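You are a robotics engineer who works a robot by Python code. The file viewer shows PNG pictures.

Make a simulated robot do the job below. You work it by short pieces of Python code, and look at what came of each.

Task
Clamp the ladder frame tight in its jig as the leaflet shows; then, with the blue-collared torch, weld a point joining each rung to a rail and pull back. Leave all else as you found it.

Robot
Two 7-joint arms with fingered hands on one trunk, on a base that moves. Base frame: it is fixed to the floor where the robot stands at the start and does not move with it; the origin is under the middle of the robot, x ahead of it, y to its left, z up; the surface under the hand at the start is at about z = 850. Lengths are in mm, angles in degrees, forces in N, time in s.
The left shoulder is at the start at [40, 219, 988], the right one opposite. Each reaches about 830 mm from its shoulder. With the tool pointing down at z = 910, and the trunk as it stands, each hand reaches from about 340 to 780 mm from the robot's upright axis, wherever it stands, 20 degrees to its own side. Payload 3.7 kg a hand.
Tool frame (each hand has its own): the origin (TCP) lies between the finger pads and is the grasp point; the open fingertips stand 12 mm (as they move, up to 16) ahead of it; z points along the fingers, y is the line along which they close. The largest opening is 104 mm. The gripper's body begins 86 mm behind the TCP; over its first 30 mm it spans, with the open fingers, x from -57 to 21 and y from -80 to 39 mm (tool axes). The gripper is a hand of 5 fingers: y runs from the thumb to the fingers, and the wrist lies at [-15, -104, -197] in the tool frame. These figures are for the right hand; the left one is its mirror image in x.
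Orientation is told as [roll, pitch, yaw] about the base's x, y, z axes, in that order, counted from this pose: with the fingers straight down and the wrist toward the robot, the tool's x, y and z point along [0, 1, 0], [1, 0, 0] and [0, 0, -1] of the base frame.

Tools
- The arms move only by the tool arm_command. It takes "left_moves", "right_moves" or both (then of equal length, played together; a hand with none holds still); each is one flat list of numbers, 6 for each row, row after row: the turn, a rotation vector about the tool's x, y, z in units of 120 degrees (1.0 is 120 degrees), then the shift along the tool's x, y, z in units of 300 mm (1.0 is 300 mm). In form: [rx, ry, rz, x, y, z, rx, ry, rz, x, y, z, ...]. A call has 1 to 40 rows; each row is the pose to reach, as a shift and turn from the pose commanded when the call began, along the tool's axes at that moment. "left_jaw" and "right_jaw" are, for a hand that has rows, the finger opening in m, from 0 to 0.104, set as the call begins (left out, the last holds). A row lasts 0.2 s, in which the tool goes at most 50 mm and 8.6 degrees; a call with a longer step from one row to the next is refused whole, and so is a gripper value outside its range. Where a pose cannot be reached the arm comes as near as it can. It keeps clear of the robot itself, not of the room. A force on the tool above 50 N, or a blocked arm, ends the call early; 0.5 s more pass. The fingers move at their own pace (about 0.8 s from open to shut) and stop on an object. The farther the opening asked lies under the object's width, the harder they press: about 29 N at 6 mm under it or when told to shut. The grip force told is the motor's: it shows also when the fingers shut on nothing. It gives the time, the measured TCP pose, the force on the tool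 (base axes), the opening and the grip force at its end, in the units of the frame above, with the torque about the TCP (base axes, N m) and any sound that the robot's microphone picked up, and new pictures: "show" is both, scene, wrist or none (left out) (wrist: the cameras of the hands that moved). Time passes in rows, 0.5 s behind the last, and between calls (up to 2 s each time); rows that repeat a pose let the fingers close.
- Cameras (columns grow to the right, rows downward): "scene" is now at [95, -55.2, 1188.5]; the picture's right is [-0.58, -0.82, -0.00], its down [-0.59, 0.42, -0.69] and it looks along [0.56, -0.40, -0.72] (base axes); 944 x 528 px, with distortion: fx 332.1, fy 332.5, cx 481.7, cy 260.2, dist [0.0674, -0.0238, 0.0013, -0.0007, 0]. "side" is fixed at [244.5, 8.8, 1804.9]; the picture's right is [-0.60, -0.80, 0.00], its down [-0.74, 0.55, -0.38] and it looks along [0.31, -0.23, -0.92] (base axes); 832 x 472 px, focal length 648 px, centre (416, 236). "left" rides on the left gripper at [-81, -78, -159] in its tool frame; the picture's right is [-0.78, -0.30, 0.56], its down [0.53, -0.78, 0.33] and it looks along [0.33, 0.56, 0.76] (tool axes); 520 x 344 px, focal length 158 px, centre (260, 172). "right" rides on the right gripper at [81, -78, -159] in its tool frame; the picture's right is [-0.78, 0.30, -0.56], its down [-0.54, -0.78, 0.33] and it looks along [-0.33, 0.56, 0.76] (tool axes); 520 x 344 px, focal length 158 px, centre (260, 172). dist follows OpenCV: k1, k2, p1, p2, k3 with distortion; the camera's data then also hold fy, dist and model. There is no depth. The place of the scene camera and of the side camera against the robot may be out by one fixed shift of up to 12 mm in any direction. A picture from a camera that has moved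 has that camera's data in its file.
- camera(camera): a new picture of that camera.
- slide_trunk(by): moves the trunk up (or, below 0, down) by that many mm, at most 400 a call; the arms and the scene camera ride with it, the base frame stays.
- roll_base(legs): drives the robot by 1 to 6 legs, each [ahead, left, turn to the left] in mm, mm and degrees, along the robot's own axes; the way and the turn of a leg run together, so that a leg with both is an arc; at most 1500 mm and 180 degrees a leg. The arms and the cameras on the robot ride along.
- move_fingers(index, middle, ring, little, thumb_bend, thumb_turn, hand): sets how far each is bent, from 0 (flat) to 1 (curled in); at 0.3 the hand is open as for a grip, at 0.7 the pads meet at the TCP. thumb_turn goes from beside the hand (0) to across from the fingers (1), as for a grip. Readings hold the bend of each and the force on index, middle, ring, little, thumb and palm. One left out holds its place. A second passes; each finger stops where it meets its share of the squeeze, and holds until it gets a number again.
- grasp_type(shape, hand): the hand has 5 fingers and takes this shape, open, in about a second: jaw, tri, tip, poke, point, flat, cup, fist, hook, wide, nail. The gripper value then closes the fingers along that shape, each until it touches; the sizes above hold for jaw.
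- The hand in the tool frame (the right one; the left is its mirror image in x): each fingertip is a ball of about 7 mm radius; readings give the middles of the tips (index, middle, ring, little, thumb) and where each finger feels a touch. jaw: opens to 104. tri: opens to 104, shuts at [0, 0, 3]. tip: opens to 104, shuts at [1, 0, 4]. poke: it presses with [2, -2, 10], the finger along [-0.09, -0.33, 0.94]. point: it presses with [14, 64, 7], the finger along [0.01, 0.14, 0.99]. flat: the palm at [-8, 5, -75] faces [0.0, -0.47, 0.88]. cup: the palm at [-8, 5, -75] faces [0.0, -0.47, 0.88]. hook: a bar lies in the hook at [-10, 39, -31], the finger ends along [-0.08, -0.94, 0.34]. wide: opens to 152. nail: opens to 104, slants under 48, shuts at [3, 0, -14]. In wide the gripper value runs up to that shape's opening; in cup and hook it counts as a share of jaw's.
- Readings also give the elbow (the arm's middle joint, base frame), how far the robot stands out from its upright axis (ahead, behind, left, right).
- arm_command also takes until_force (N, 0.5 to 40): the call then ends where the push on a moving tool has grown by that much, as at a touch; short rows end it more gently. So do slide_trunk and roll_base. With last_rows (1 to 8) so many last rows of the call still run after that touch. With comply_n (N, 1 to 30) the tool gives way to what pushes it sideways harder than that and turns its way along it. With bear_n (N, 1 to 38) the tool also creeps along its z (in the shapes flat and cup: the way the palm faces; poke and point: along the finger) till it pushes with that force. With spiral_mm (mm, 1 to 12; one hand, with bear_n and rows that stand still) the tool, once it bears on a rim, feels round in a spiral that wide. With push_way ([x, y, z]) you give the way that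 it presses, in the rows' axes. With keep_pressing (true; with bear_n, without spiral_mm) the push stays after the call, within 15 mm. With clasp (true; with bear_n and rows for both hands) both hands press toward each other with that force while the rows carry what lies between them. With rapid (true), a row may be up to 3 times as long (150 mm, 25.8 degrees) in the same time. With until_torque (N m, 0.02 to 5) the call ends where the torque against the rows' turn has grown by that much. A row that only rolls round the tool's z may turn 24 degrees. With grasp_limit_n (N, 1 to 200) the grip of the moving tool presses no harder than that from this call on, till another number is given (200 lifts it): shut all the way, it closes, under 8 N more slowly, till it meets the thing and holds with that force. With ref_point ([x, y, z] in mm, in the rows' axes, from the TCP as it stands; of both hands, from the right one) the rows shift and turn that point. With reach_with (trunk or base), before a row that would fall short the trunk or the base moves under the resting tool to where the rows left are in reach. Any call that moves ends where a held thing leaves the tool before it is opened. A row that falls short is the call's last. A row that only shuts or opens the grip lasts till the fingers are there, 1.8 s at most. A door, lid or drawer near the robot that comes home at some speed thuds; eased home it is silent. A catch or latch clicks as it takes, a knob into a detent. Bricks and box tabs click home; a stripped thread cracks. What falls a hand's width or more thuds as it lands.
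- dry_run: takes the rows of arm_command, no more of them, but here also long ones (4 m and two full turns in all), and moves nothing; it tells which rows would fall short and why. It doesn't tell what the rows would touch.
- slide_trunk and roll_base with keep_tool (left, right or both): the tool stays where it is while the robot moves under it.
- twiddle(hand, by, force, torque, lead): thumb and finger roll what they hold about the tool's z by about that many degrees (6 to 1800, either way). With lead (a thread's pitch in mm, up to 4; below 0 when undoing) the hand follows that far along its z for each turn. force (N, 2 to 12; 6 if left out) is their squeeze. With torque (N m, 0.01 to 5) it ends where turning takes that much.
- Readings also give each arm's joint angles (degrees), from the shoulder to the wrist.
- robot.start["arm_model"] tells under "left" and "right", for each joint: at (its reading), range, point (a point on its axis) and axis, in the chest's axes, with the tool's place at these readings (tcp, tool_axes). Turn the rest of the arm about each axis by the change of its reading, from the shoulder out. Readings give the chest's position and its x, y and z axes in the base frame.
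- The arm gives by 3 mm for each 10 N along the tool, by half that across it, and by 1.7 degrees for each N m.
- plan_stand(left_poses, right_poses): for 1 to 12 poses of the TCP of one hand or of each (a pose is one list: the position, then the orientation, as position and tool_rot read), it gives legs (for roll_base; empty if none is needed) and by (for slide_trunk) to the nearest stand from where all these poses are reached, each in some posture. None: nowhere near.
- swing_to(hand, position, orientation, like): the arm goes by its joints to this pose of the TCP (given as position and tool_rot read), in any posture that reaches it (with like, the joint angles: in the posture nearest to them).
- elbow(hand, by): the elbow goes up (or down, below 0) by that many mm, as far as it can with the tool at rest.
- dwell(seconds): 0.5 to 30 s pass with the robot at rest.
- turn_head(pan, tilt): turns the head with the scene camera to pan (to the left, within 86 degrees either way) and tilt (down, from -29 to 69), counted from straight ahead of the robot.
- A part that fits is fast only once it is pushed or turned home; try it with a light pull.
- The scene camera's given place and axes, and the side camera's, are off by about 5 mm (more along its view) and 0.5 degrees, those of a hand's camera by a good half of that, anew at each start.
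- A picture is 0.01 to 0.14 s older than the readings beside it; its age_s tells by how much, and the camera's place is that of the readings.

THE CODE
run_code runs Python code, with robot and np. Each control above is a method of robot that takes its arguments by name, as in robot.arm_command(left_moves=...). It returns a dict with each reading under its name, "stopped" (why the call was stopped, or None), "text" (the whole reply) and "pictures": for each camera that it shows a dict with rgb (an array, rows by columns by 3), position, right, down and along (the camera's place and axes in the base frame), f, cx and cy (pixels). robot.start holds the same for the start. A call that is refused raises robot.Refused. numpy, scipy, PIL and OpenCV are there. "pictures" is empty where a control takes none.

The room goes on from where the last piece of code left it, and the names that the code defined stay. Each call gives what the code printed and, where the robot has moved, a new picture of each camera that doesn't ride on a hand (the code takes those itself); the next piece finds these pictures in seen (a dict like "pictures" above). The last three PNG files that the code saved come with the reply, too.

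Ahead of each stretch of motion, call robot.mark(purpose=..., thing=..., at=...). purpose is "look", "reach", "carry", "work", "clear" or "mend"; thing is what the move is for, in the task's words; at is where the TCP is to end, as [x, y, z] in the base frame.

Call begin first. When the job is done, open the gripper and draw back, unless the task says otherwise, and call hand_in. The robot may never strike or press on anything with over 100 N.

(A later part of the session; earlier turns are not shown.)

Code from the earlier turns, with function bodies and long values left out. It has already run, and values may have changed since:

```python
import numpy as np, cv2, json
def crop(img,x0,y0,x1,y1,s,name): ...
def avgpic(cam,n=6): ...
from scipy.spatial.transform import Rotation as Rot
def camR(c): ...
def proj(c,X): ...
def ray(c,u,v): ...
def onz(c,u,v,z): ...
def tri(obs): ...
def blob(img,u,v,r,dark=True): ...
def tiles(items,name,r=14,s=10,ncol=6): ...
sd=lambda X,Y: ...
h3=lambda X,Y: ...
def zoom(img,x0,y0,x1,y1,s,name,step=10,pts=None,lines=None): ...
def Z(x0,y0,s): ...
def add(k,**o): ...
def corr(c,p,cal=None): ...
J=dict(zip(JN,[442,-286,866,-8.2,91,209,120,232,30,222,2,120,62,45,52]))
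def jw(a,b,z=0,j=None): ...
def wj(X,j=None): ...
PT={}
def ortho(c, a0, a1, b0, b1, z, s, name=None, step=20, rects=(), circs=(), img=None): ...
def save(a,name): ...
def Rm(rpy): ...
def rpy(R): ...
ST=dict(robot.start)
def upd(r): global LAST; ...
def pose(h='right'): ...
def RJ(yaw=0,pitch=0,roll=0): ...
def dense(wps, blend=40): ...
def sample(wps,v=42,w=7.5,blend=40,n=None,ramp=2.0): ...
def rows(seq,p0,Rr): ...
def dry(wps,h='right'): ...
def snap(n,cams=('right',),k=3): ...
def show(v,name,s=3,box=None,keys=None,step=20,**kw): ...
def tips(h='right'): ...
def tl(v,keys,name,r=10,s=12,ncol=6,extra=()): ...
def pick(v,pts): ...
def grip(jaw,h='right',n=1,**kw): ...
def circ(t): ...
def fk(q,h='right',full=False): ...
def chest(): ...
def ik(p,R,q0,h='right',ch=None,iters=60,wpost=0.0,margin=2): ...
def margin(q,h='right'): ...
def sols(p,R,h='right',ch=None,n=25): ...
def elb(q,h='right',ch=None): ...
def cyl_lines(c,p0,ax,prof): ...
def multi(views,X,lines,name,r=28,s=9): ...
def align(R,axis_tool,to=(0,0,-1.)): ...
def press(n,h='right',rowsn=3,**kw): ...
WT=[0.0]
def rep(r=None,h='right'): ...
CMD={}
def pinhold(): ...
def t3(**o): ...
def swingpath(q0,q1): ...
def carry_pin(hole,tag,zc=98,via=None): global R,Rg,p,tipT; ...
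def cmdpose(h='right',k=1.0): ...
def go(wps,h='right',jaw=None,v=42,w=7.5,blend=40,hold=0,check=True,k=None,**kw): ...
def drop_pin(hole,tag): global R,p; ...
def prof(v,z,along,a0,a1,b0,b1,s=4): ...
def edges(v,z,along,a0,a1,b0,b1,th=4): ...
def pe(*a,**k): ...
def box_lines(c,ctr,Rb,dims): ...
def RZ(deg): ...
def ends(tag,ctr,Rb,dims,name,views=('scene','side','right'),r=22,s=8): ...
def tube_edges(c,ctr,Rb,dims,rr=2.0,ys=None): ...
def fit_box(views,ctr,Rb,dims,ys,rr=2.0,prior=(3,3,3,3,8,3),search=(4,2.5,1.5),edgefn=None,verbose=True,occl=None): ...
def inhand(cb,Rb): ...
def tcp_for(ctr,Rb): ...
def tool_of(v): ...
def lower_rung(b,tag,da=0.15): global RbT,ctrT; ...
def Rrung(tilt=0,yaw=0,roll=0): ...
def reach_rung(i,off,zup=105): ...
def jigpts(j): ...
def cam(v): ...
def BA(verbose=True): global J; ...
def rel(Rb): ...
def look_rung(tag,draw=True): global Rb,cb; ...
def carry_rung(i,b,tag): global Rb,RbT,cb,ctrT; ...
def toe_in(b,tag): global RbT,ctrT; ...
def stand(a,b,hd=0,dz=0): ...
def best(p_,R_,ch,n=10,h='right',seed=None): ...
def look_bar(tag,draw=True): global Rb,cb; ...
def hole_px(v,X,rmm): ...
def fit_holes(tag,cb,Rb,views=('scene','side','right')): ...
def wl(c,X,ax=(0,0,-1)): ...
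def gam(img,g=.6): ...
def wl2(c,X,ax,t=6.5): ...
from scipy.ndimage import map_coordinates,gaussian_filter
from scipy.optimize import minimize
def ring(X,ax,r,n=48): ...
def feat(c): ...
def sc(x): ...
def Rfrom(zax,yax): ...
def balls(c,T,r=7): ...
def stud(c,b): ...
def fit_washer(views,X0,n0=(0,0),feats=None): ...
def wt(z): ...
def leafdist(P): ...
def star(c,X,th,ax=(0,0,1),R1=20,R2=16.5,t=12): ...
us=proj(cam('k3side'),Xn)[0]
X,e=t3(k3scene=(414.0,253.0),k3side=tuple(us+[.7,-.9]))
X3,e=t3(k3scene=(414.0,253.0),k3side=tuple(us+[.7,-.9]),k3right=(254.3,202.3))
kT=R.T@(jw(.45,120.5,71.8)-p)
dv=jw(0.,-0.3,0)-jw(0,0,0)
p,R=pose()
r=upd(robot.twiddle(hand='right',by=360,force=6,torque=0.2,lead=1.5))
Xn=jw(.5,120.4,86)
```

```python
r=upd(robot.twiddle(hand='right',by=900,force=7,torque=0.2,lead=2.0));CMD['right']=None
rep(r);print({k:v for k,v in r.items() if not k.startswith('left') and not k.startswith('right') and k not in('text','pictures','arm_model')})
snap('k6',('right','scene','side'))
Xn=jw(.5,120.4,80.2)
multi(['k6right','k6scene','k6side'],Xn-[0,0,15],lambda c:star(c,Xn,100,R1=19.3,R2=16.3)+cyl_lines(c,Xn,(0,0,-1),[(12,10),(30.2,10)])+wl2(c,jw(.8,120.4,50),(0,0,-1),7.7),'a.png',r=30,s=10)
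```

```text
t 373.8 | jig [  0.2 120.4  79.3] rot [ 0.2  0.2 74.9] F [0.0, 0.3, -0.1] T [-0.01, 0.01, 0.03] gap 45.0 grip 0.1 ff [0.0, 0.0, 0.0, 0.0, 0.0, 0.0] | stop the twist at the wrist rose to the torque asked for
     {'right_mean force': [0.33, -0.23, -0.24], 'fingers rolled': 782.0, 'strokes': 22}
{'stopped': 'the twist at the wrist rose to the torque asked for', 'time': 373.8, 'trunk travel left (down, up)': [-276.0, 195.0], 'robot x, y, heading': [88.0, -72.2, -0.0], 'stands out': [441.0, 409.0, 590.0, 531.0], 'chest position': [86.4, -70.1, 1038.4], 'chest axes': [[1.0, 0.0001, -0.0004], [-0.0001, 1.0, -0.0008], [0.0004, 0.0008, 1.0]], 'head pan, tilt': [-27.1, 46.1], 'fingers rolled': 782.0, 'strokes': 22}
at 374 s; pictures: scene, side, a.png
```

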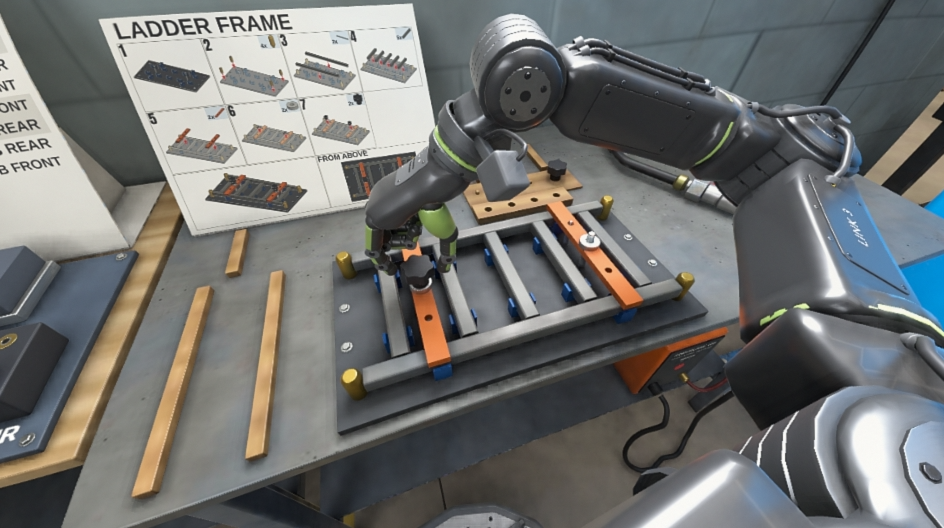

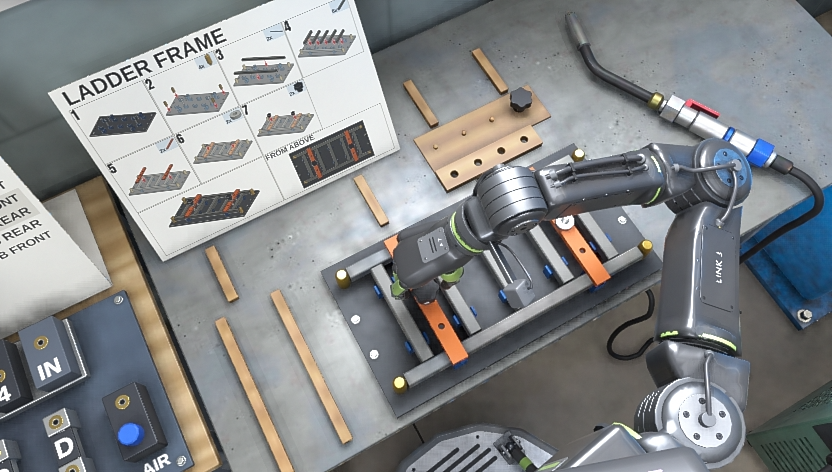

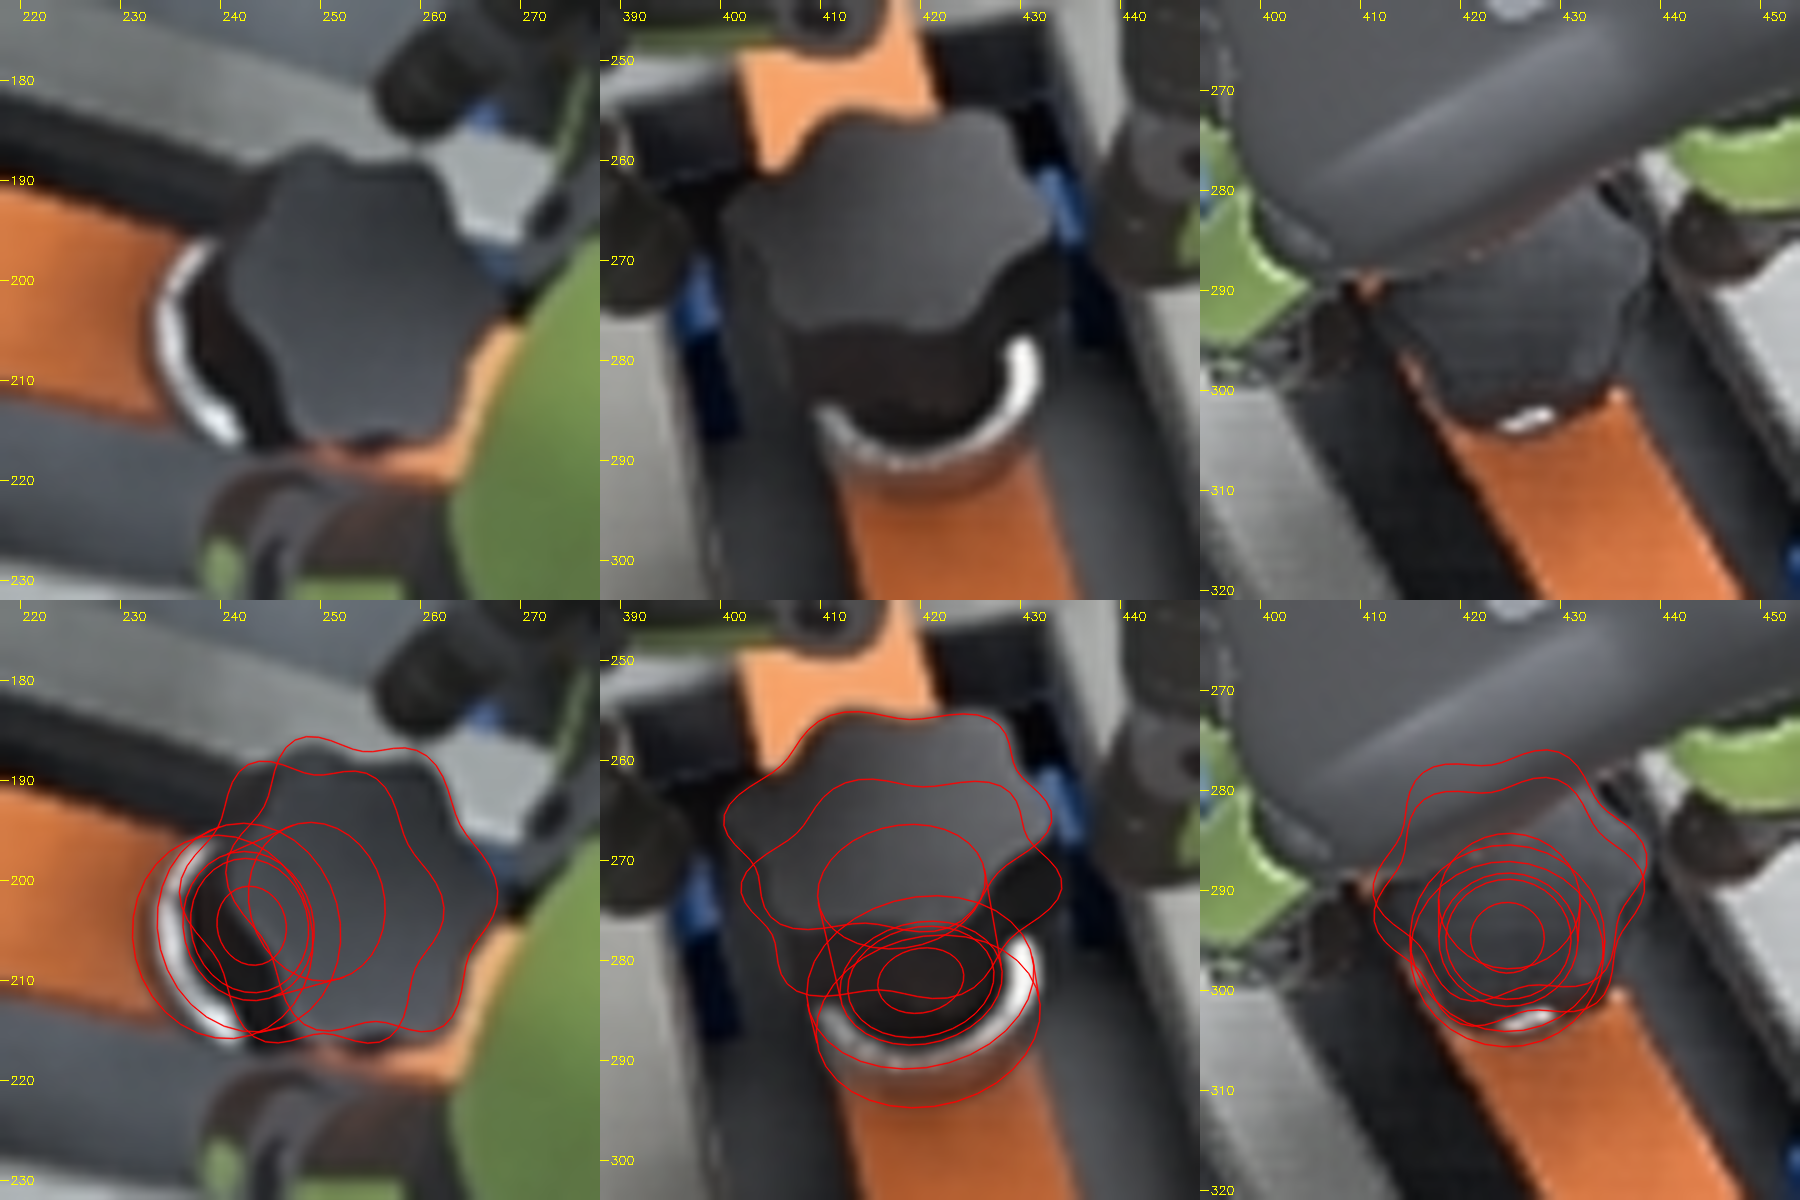

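```python
def knob_angle(v,X,th0=None):
    c=cam(v);im=c['rgb'].astype(float).mean(2);best_=[]
    e1=jw(1,0,0)-jw(0,0,0);e2=jw(0,1,0)-jw(0,0,0);ph=np.linspace(0,2*np.pi,120,endpoint=False)
    def S(x):
        rr=17.8-1.5*np.cos(6*(ph-np.radians(x[0])));o=[]
        for d in(-.7,.7):
            P=X+x[1]*e1+x[2]*e2+np.outer((rr+d)*np.cos(ph),e1)+np.outer((rr+d)*np.sin(ph),e2);q=proj(c,P)
            o.append(map_coordinates(im,[q[:,1]-.5,q[:,0]-.5],order=1))
        return -np.mean(np.sqrt(np.abs(o[0]-o[1])))
    r=min((minimize(S,[t,0,0],method='Nelder-Mead',options=dict(initial_simplex=np.array([[t,0,0],[t+4,0,0],[t,.6,0],[t,0,.6]]))) for t in range(0,60,10)),key=lambda s:s.fun)
    return round(r.x[0]%60,1),r.x[1:].round(1),round(r.fun,2)
print(knob_angle('k6scene',Xn),knob_angle('k6right',Xn))
def twist(deg,axpt,step=3.,dz=0,**kw):
    p,R=pose();n=int(np.ceil(abs(deg)/step));seq=[]
    for i in range(1,n+1):
        Q=Rot.from_rotvec([0,0,-np.radians(deg*i/n)]).as_matrix();seq.append((axpt+Q@(p-axpt)+[0,0,dz*i/n],Q@R))
    a={'right_moves':rows(seq,p,R)};t=robot.dry_run(**a)['text']
    if not t.startswith('every row'): print(t);raise RuntimeError('reach')
    r=upd(robot.arm_command(**a,**kw));rep(r);CMD['right']=None;return r
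p,R=pose()
r=upd(robot.arm_command(right_moves=rows([(p+[0,0,-1.5],R)]*4,p,R),right_jaw=.010,grasp_limit_n=200));rep(r);print(ST.get('right_touch'),ST['right_fingertips'])
twist(30,jw(.4,120.4,75),step=3,until_torque=0.45)
print(ST.get('right_touch'),ST['right_fingertips'])
snap('k7',('right','scene'))
print(knob_angle('k7scene',Xn),knob_angle('k7right',Xn))
multi(['k7right','k7scene'],Xn-[0,0,15],lambda c:star(c,Xn,100,R1=19.3,R2=16.3),'a.png',r=30,s=10)
```

```text
(np.float64(40.0), array([ 0.4, -0.6]), np.float64(-5.15)) (np.float64(39.6), array([ 0.5, -1.3]), np.float64(-5.47))
t 375.1 | jig [ -0.2 120.9  77.1] rot [ 0.2  0.2 75. ] F [-0.8, -0.9, 0.7] T [0.01, -0.02, 0.01] gap 26.8 grip 29.1 ff [26.3, 0.1, 0.0, 0.1, 27.4, 0.0]  
     {'right_mean force': [-0.79, -0.64, 0.52], 'right_touch': [[0.2, 17.9, 3.0], None, None, None, [0.0, -18.6, 3.1]]}
[[0.2, 17.9, 3.0], None, None, None, [0.0, -18.6, 3.1]] [[1.1, 22.1, 4.1], [-7.7, -4.0, -53.3], [-25.0, -7.2, -59.8], [-36.3, -6.1, -67.2], [-0.7, -22.2, 2.7]]
t 378.5 | jig [ -2.1 122.   77. ] rot [ 0.3  0.1 53.1] F [-1.9, 0.4, 0.4] T [0.02, 0.03, 0.38] gap 25.5 grip 28.8 ff [30.4, 0.1, 0.0, 0.0, 25.9, 0.0] | stop stopped in row 9 (right hand): the torque grew by the amount asked; the commanded pose is now the measured one
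     {'right_touch': [[0.3, 17.6, 3.9], None, None, None, [-1.1, -18.9, 3.1]]}
[[0.3, 17.6, 3.9], None, None, None, [-1.1, -18.9, 3.1]] [[0.0, 20.9, 4.1], [-8.6, -2.3, -59.2], [-25.2, -3.4, -65.3], [-36.3, -5.8, -70.8], [0.3, -23.2, 2.9]]
(np.float64(29.9), array([ 0.1, -0.5]), np.float64(-4.14)) (np.float64(25.8), array([-0.8,  0.4]), np.float64(-3.72))
at 378 s; pictures: scene, side, a.png
```

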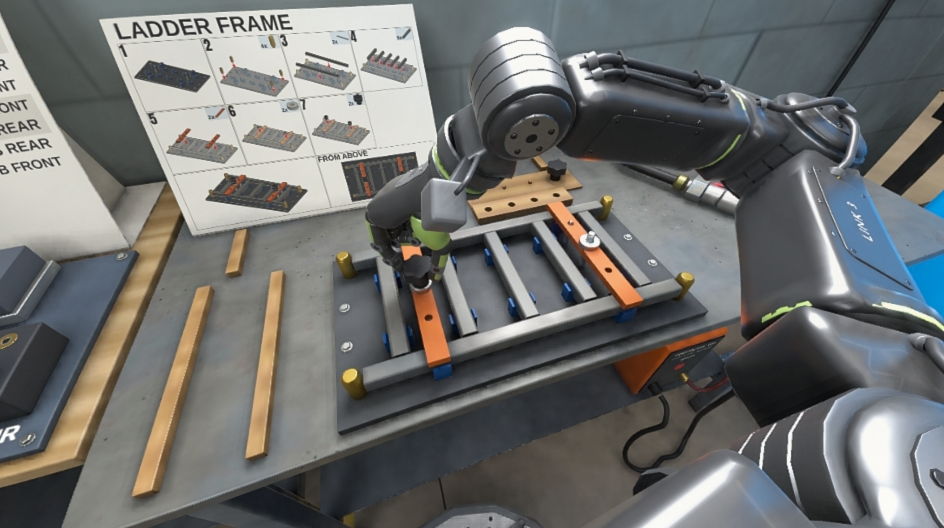

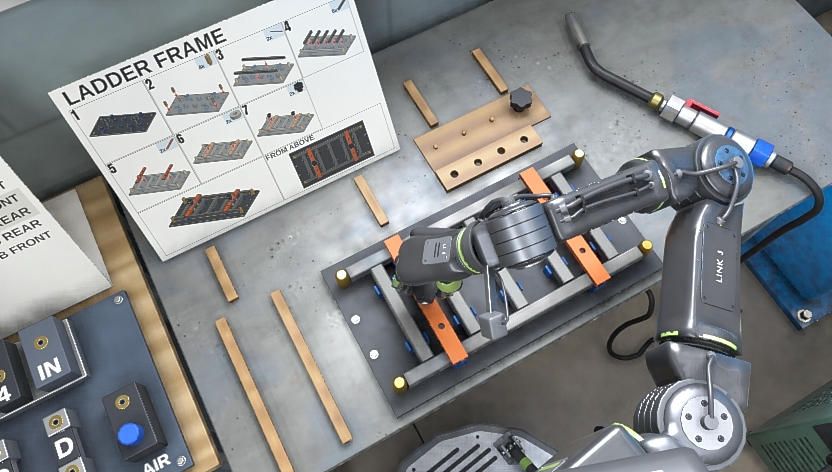

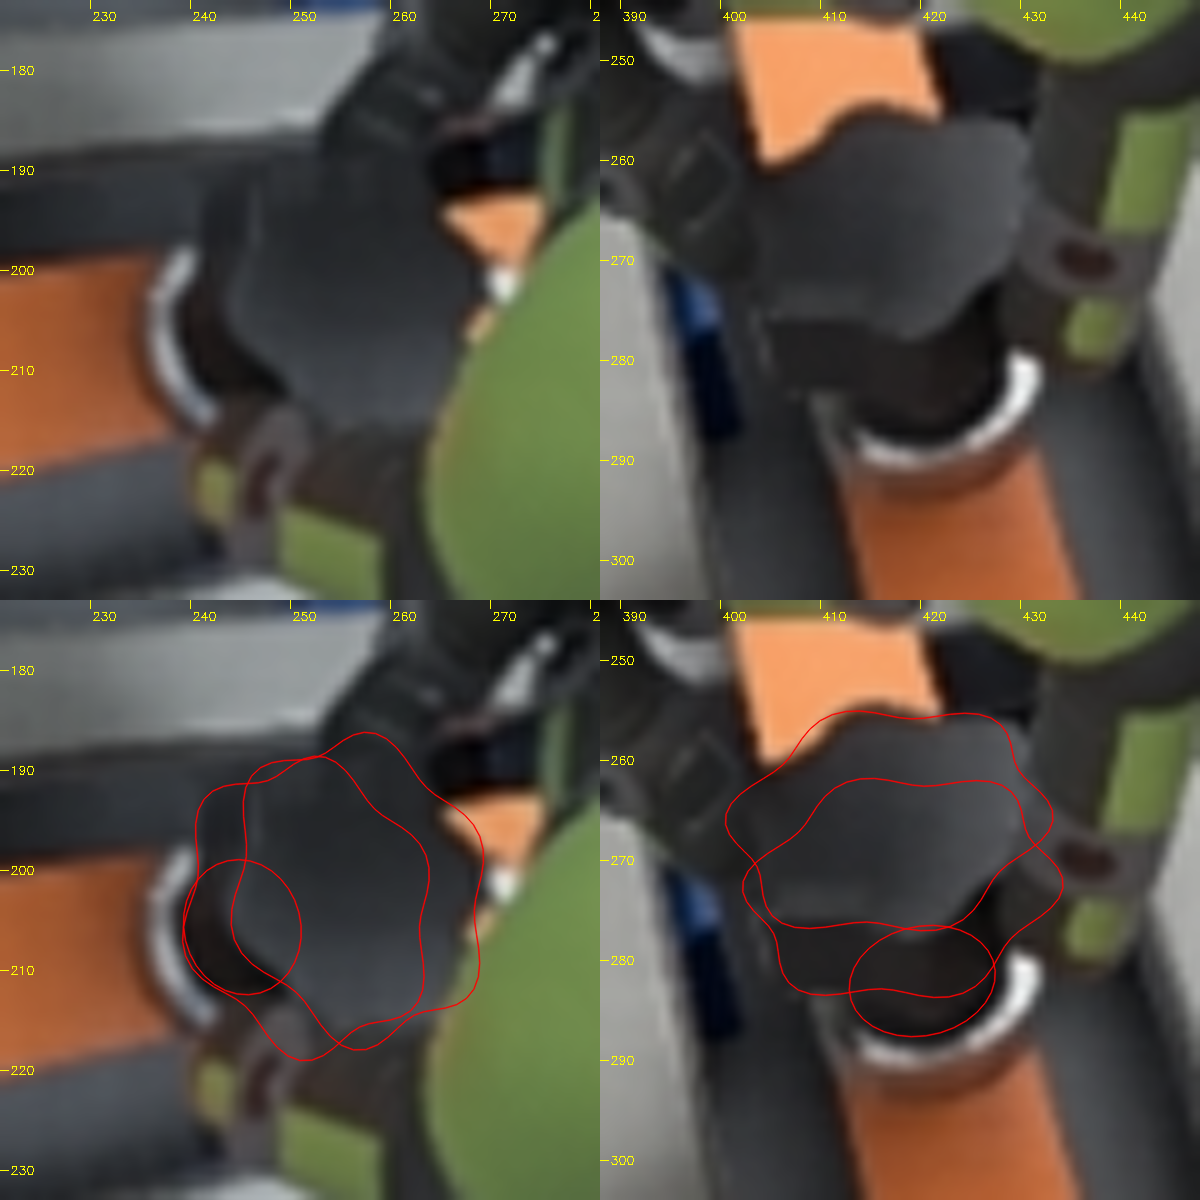

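```python
twist(22,jw(.4,120.4,75),step=2.2,until_torque=0.33)
print(ST.get('right_touch'),ST['right_fingertips'],[ (k,v) for k,v in LAST.items() if 'sound' in k or 'hear' in k])
snap('k8',('right','scene'))
print(knob_angle('k8scene',Xn),knob_angle('k8right',Xn))
multi(['k8right','k8scene'],Xn-[0,0,15],lambda c:star(c,Xn,20,R1=19.3,R2=16.3)[:1],'a.png',r=30,s=10)
```

```text
t 381.6 | jig [ -0.9 121.8  76.2] rot [ 0.5  0.  31.5] F [-3.7, 0.3, 0.2] T [0.02, 0.02, 0.56] gap 25.5 grip 28.9 ff [27.7, 0.1, 0.1, 0.0, 30.1, 0.1]  
     {'right_touch': [[0.9, 16.8, 4.2], None, None, None, [-1.1, -18.9, 2.0]]}
[[0.9, 16.8, 4.2], None, None, None, [-1.1, -18.9, 2.0]] [[0.0, 20.9, 4.1], [-8.6, -2.3, -59.2], [-25.2, -3.4, -65.3], [-36.3, -5.8, -70.8], [-1.3, -23.3, 2.3]] []
(np.float64(20.4), array([ 0.1, -0.3]), np.float64(-3.54)) (np.float64(13.5), array([-0.1, -0.3]), np.float64(-3.16))
at 382 s; pictures: scene, side, a.png
```

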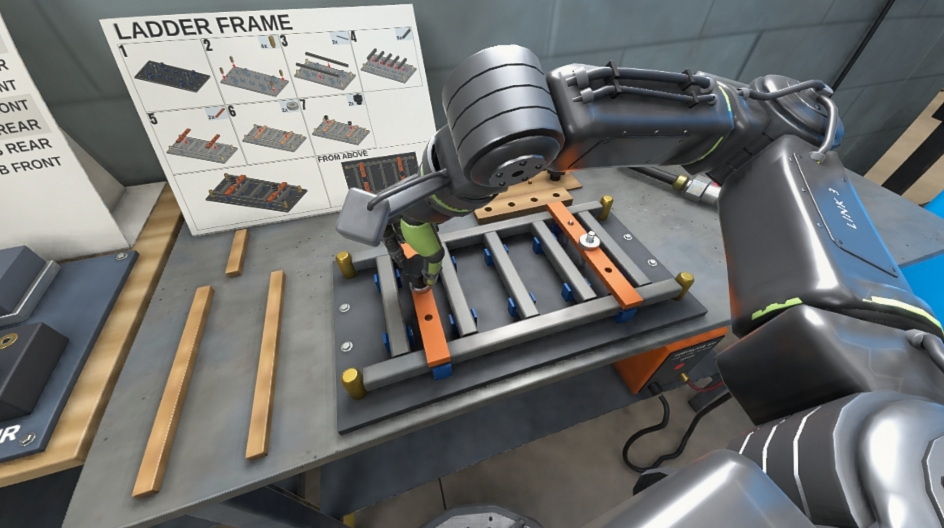

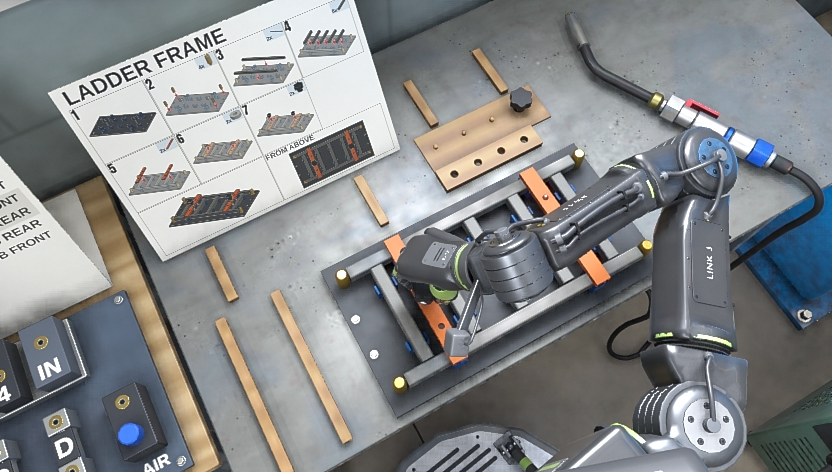

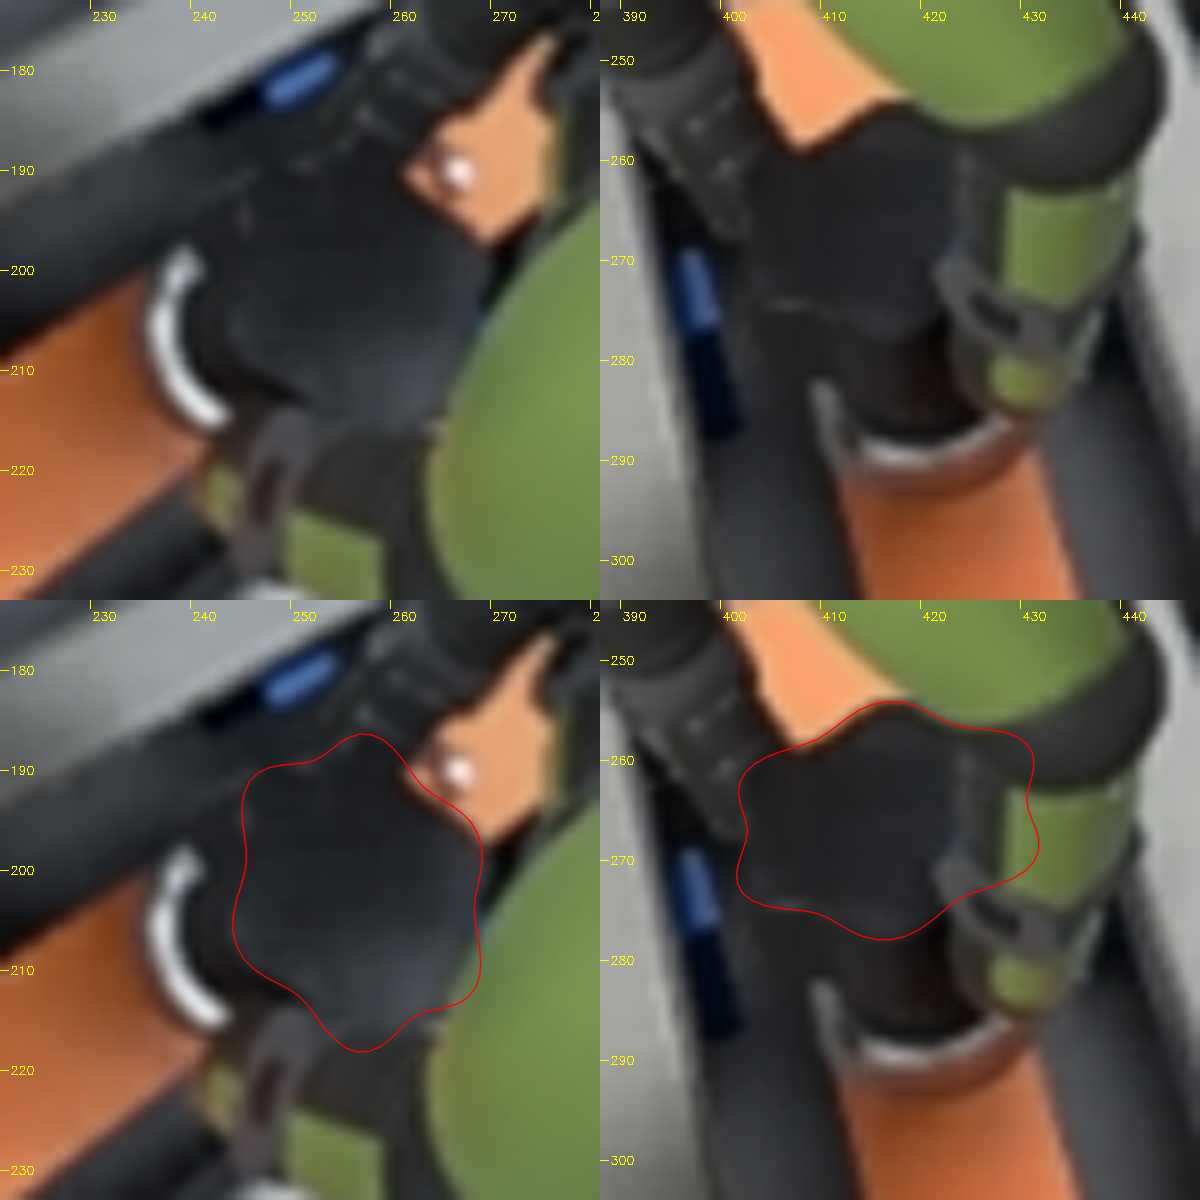

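```python
twist(20,jw(.6,120.0,75),step=5,until_torque=0.3)
print(ST.get('right_touch'),ST['right_fingertips'],[l for l in LAST['text'].split('\n') if 'sound' in l or 'hear' in l])
snap('k9',('right','scene'))
print(knob_angle('k9scene',Xn),knob_angle('k9right',Xn))
multi(['k9right','k9scene'],Xn-[0,0,15],lambda c:star(c,Xn,15,R1=19.3,R2=16.3)[:1],'a.png',r=30,s=10)
```

```text
t 382.8 | jig [ -0.4 123.6  76.2] rot [ 0.2 -0.1 11.5] F [-2.3, 2.2, 1.3] T [0.04, -0.03, 0.72] gap 25.9 grip 28.7 ff [32.4, 0.0, 0.0, 0.1, 33.9, 0.0]  
     {'right_touch': [[1.1, 17.0, 3.8], None, None, None, [-4.8, -19.0, 2.1]]}
[[1.1, 17.0, 3.8], None, None, None, [-4.8, -19.0, 2.1]] [[2.2, 19.7, 4.2], [-8.6, -2.3, -59.2], [-25.2, -3.4, -65.3], [-36.3, -5.8, -70.8], [-6.4, -23.4, 2.1]] []
(np.float64(42.6), array([ 4.2, -0.6]), np.float64(-2.49)) (np.float64(11.3), array([-0.2,  0. ]), np.float64(-4.39))
at 383 s; pictures: scene, side, a.png
```

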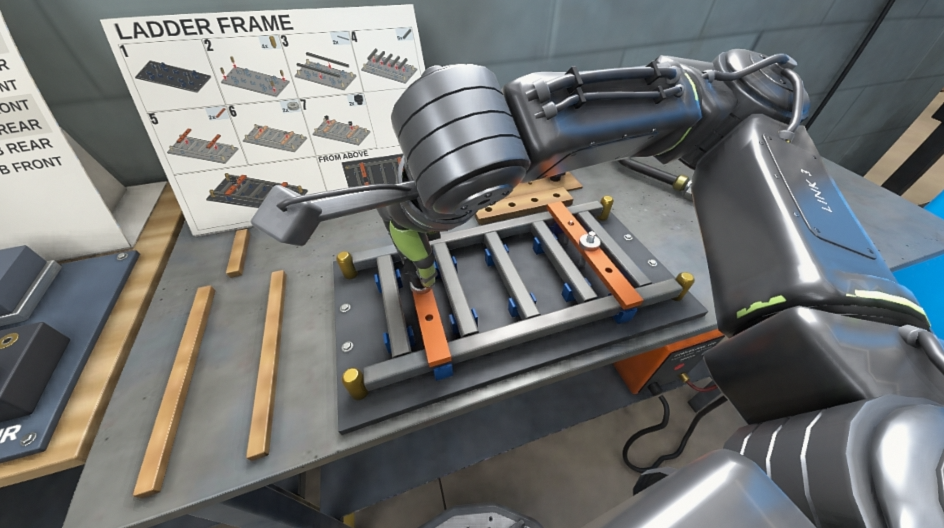

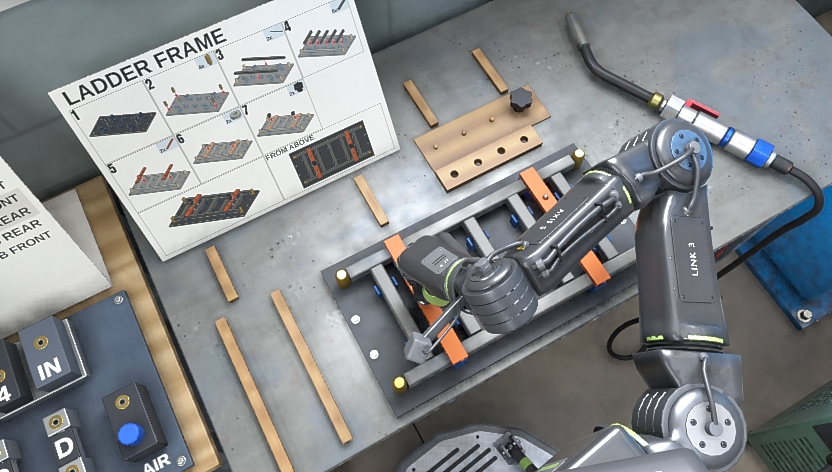

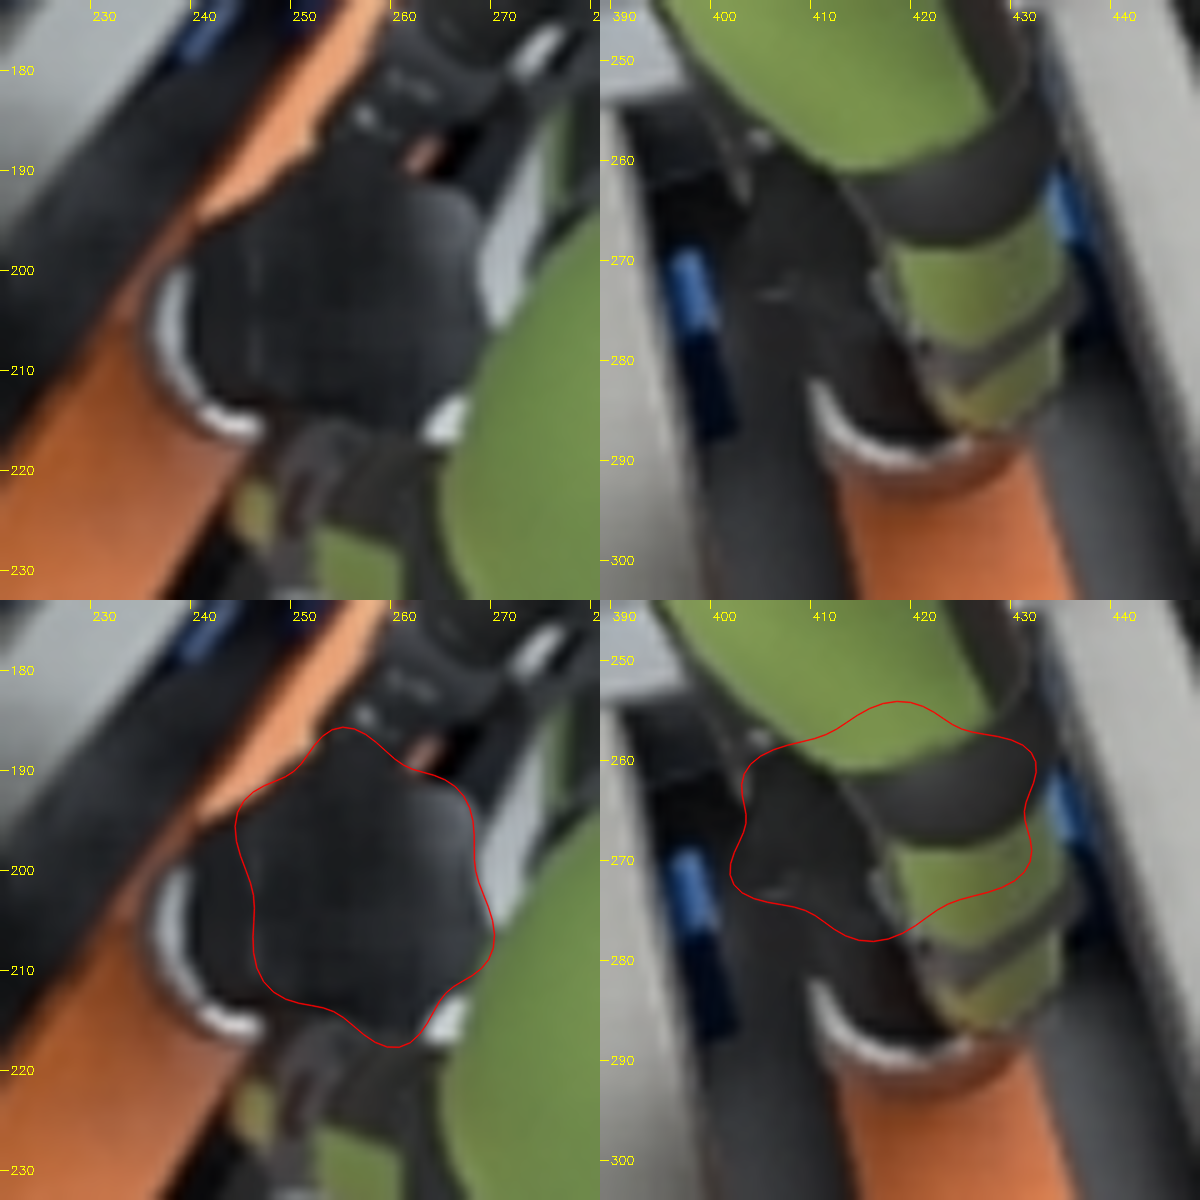

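```python
for y in(130,120,110,90,60,45,35,25):
    q=best(jw(0,-120,77),RJ(y),chest());print(y,None if q is None else (np.round(q),margin(q)))
robot.mark(purpose='clear',thing='star knob 1',at=[float(x) for x in jw(5,115,115)])
grip(52,n=1)
Rk=RJ(60,.3)
tg=jw(232.2,-194.9,18.3)-Rk@np.array([0.3,-1.6,3.3])
robot.mark(purpose='reach',thing='star knob 2',at=[float(x) for x in tg])
p,R=pose();CMD['right']=None
go([(p+[0,0,38],R,18),(tg+[0,0,70]+(jw(-30,30,0)-jw(0,0,0)),RJ(57),35),(tg+[0,0,18],Rk)],v=38,k=.3)
print(ST['right_fingertips'])
snap('j0',('right','scene','side'))
T_=tips();print(wj(T_[0]),wj(T_[4]))
multi(['j0right','j0scene','j0side'],PT['K2'],lambda c:star(c,PT['K2'],0,R1=19.3,R2=16.3)+balls(c,T_[[0,4]]),'a.png',r=30,s=10)
Xn=jw(.5,120.4,80.2);print(knob_angle('j0scene',Xn),knob_angle('j0side',Xn))
multi(['j0scene','j0side'],Xn-[0,0,15],lambda c:star(c,Xn,11,R1=19.3,R2=16.3)[:1],'b.png',r=30,s=10)
```

```text
130 (array([ 119.,   74., -107.,   98.,  137., -102.,  -91.]), np.float64(12.647190270078895))
120 (array([ 130.,   76., -120.,  100.,  138.,  -96.,  -85.]), np.float64(18.907511923637813))
110 (array([107.,  81., -91., 102., 133., -95., -73.]), np.float64(19.579647339792515))
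90 (array([ 129.,   87., -112.,  109.,  129.,  -85.,  -57.]), np.float64(29.81307720617096))
60 (array([ 134.,   96., -111.,  120.,  114.,  -78.,  -24.]), np.float64(24.10871569449216))
45 (array([ 94.,  98., -72., 126., 107., -71.,  -7.]), np.float64(18.250515769340566))
35 (array([115.,  98., -90., 129.,  99., -74.,   7.]), np.float64(14.514595410730209))
25 (array([ 132.,   99., -105.,  133.,   92.,  -78.,   20.]), np.float64(11.048192961379243))
t 384.1 | jig [  0.9 122.2  76. ] rot [ 0.   0.  10.3] F [0.5, -0.4, 0.4] T [-0.02, -0.01, 0.01] gap 53.2 grip 0.1 ff [0.0, 0.0, 0.0, 0.0, 0.1, 0.0]  
     {'right_mean force': [-0.56, 1.03, 0.4]}
   tips [[-0.4, 33.2, 4.4], [-8.8, -2.3, -48.3], [-25.3, -6.7, -55.9], [-35.9, -8.7, -62.8], [0.6, -35.0, 2.9]]
t 387.9 | jig [ 231.  -191.9   37.3] rot [ 0.5  0.  60.3] F [-0.4, 0.8, 0.6] T [-0.02, -0.01, -0.01] gap 51.9 grip 0.0 ff [0.1, 0.0, 0.0, 0.0, 0.1, 0.0]  
[[-0.4, 33.2, 4.4], [-8.8, -2.3, -48.3], [-25.3, -6.7, -55.9], [-36.2, -9.2, -62.3], [0.2, -33.8, 2.9]]
[ 247.74 -163.2    32.89] [ 214.05 -221.12   34.39]
(np.float64(13.1), array([ 0.5, -0.5]), np.float64(-6.72)) (np.float64(12.0), array([ 0.2, -0.8]), np.float64(-7.53))
at 388 s; pictures: scene, side, a.png, b.png
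```

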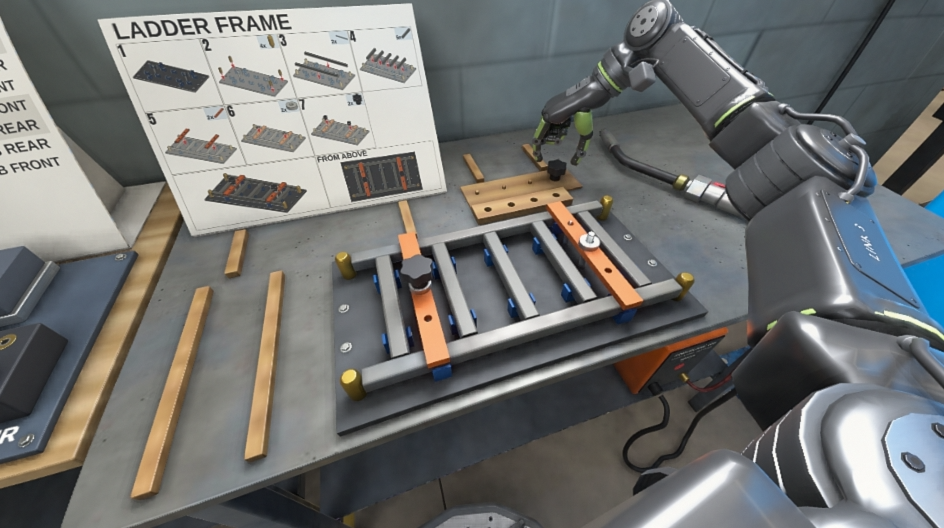

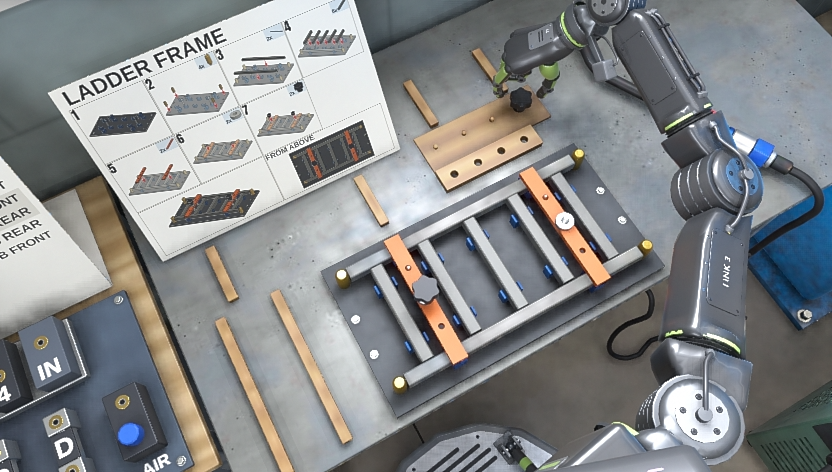

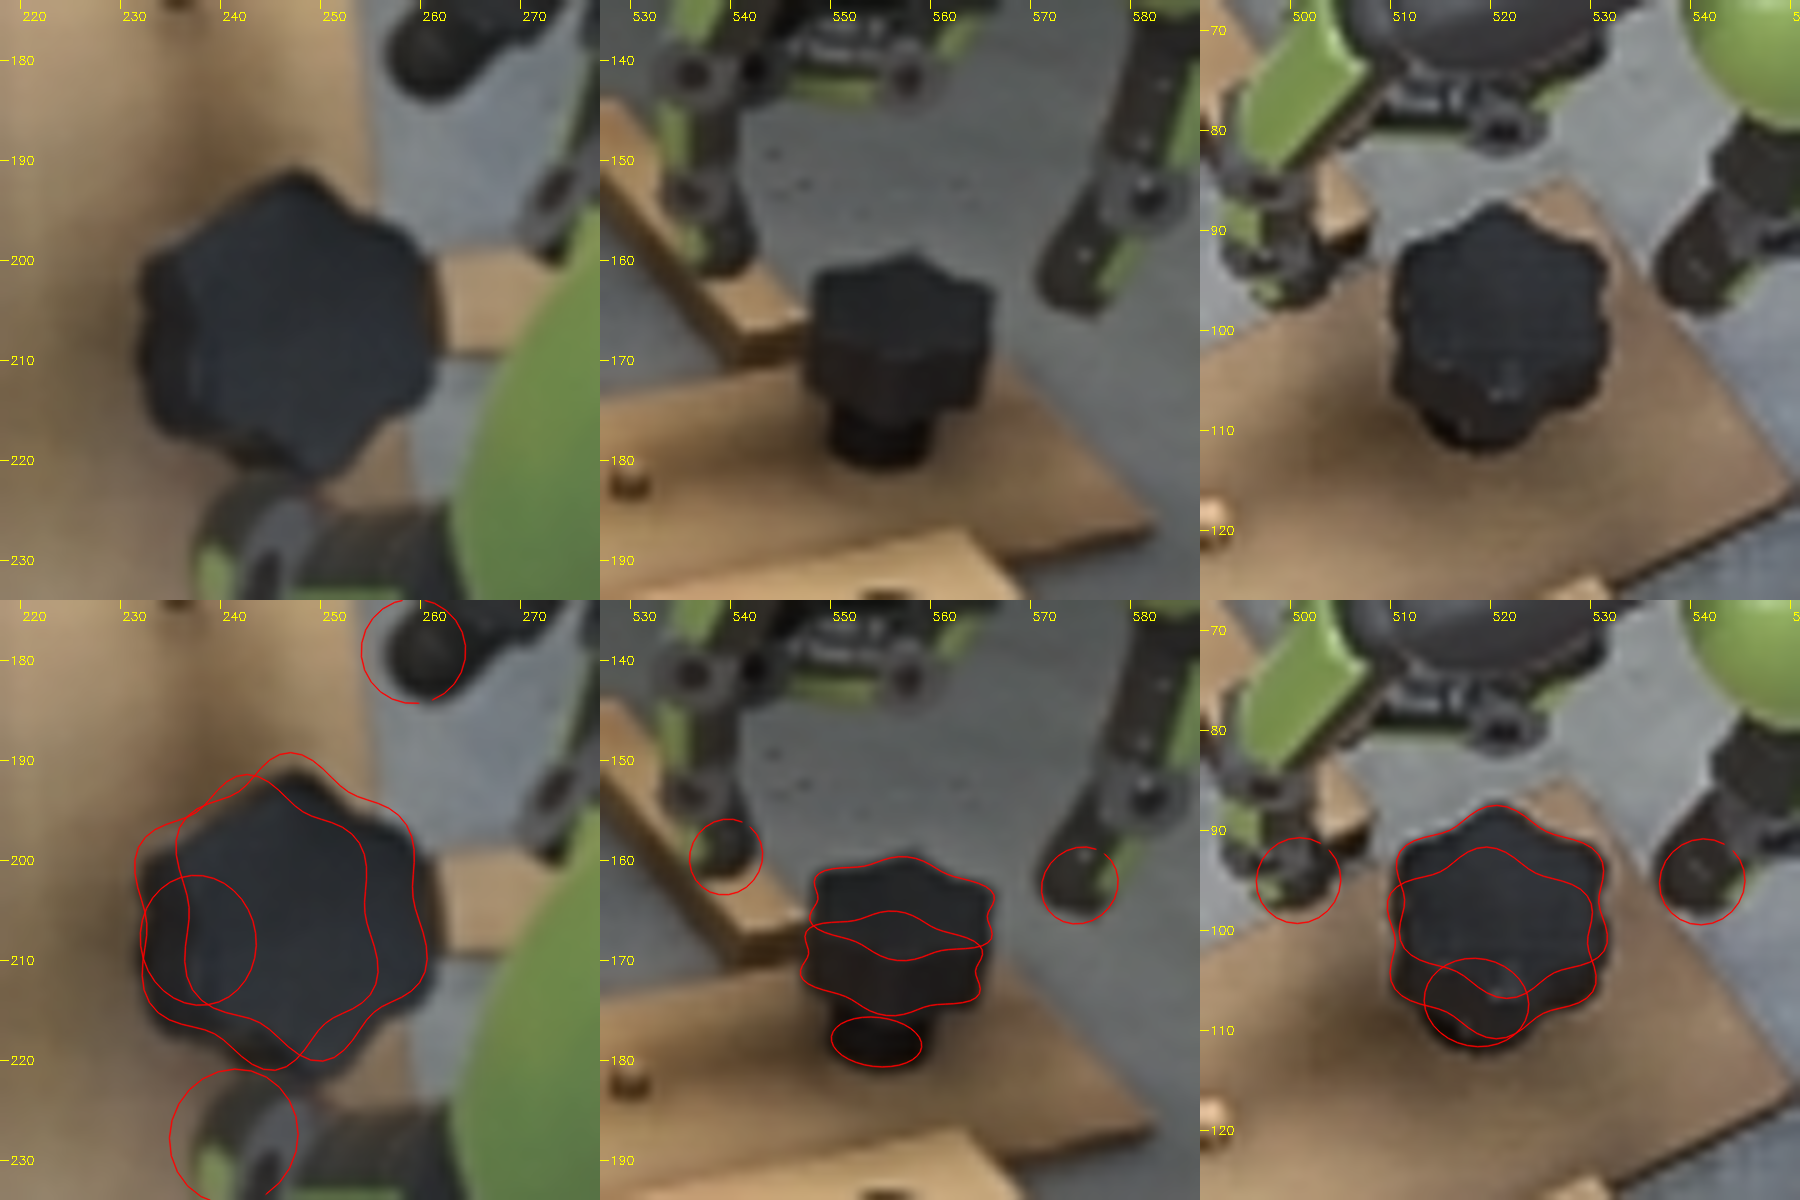

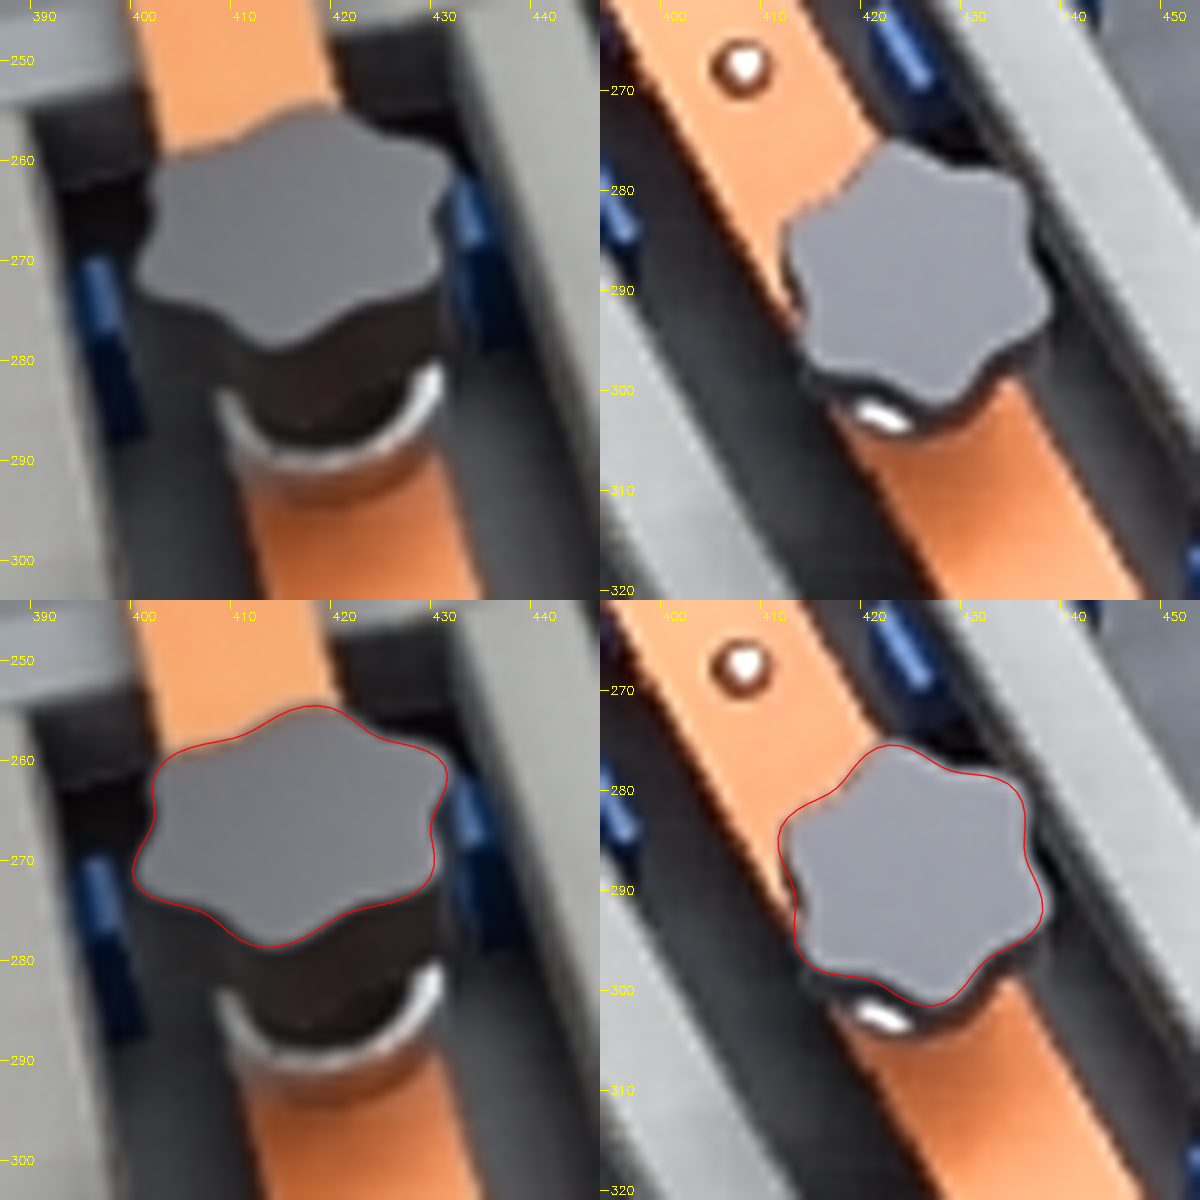

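```python
p,R=cmdpose(k=1)
q_=p+(jw(1.6,-2.6,-16.4)-jw(0,0,0))
go([(q_,Rk)],v=9,k=1)
r=upd(robot.arm_command(right_moves=[0.]*6,right_jaw=.020,grasp_limit_n=11));rep(r)
print(ST.get('right_touch'),ST['right_fingertips'])
snap('j1',('right','scene'))
T_=tips()
multi(['j1right','j1scene'],PT['K2'],lambda c:star(c,PT['K2'],0,R1=19.3,R2=16.3)+balls(c,T_[[0,4]]),'a.png',r=30,s=10)
```

```text
t 389.1 | jig [ 235.6 -195.2   20.5] rot [ 0.   0.6 59.8] F [-0.6, 0.6, 0.1] T [-0.03, -0.04, 0.04] gap 51.9 grip 0.1 ff [0.1, 0.0, 0.1, 0.0, 0.0, 0.0]  
t 390.4 | jig [ 235.5 -195.3   20.4] rot [ 0.   0.6 59.8] F [-0.5, 0.2, 0.9] T [-0.02, 0.0, 0.0] gap 31.3 grip 11.0 ff [10.0, 0.0, 0.0, 0.1, 10.0, 0.1]  
     {'right_mean force': [-0.01, -0.21, -0.01], 'right_touch': [[1.1, 16.7, 3.9], None, None, None, [0.8, -18.5, 2.5]]}
[[1.1, 16.7, 3.9], None, None, None, [0.8, -18.5, 2.5]] [[0.0, 20.6, 4.4], [-7.9, -3.7, -52.8], [-25.4, -6.5, -61.0], [-35.2, -7.9, -67.6], [0.5, -23.7, 2.9]]
at 390 s; pictures: scene, side, a.png
```

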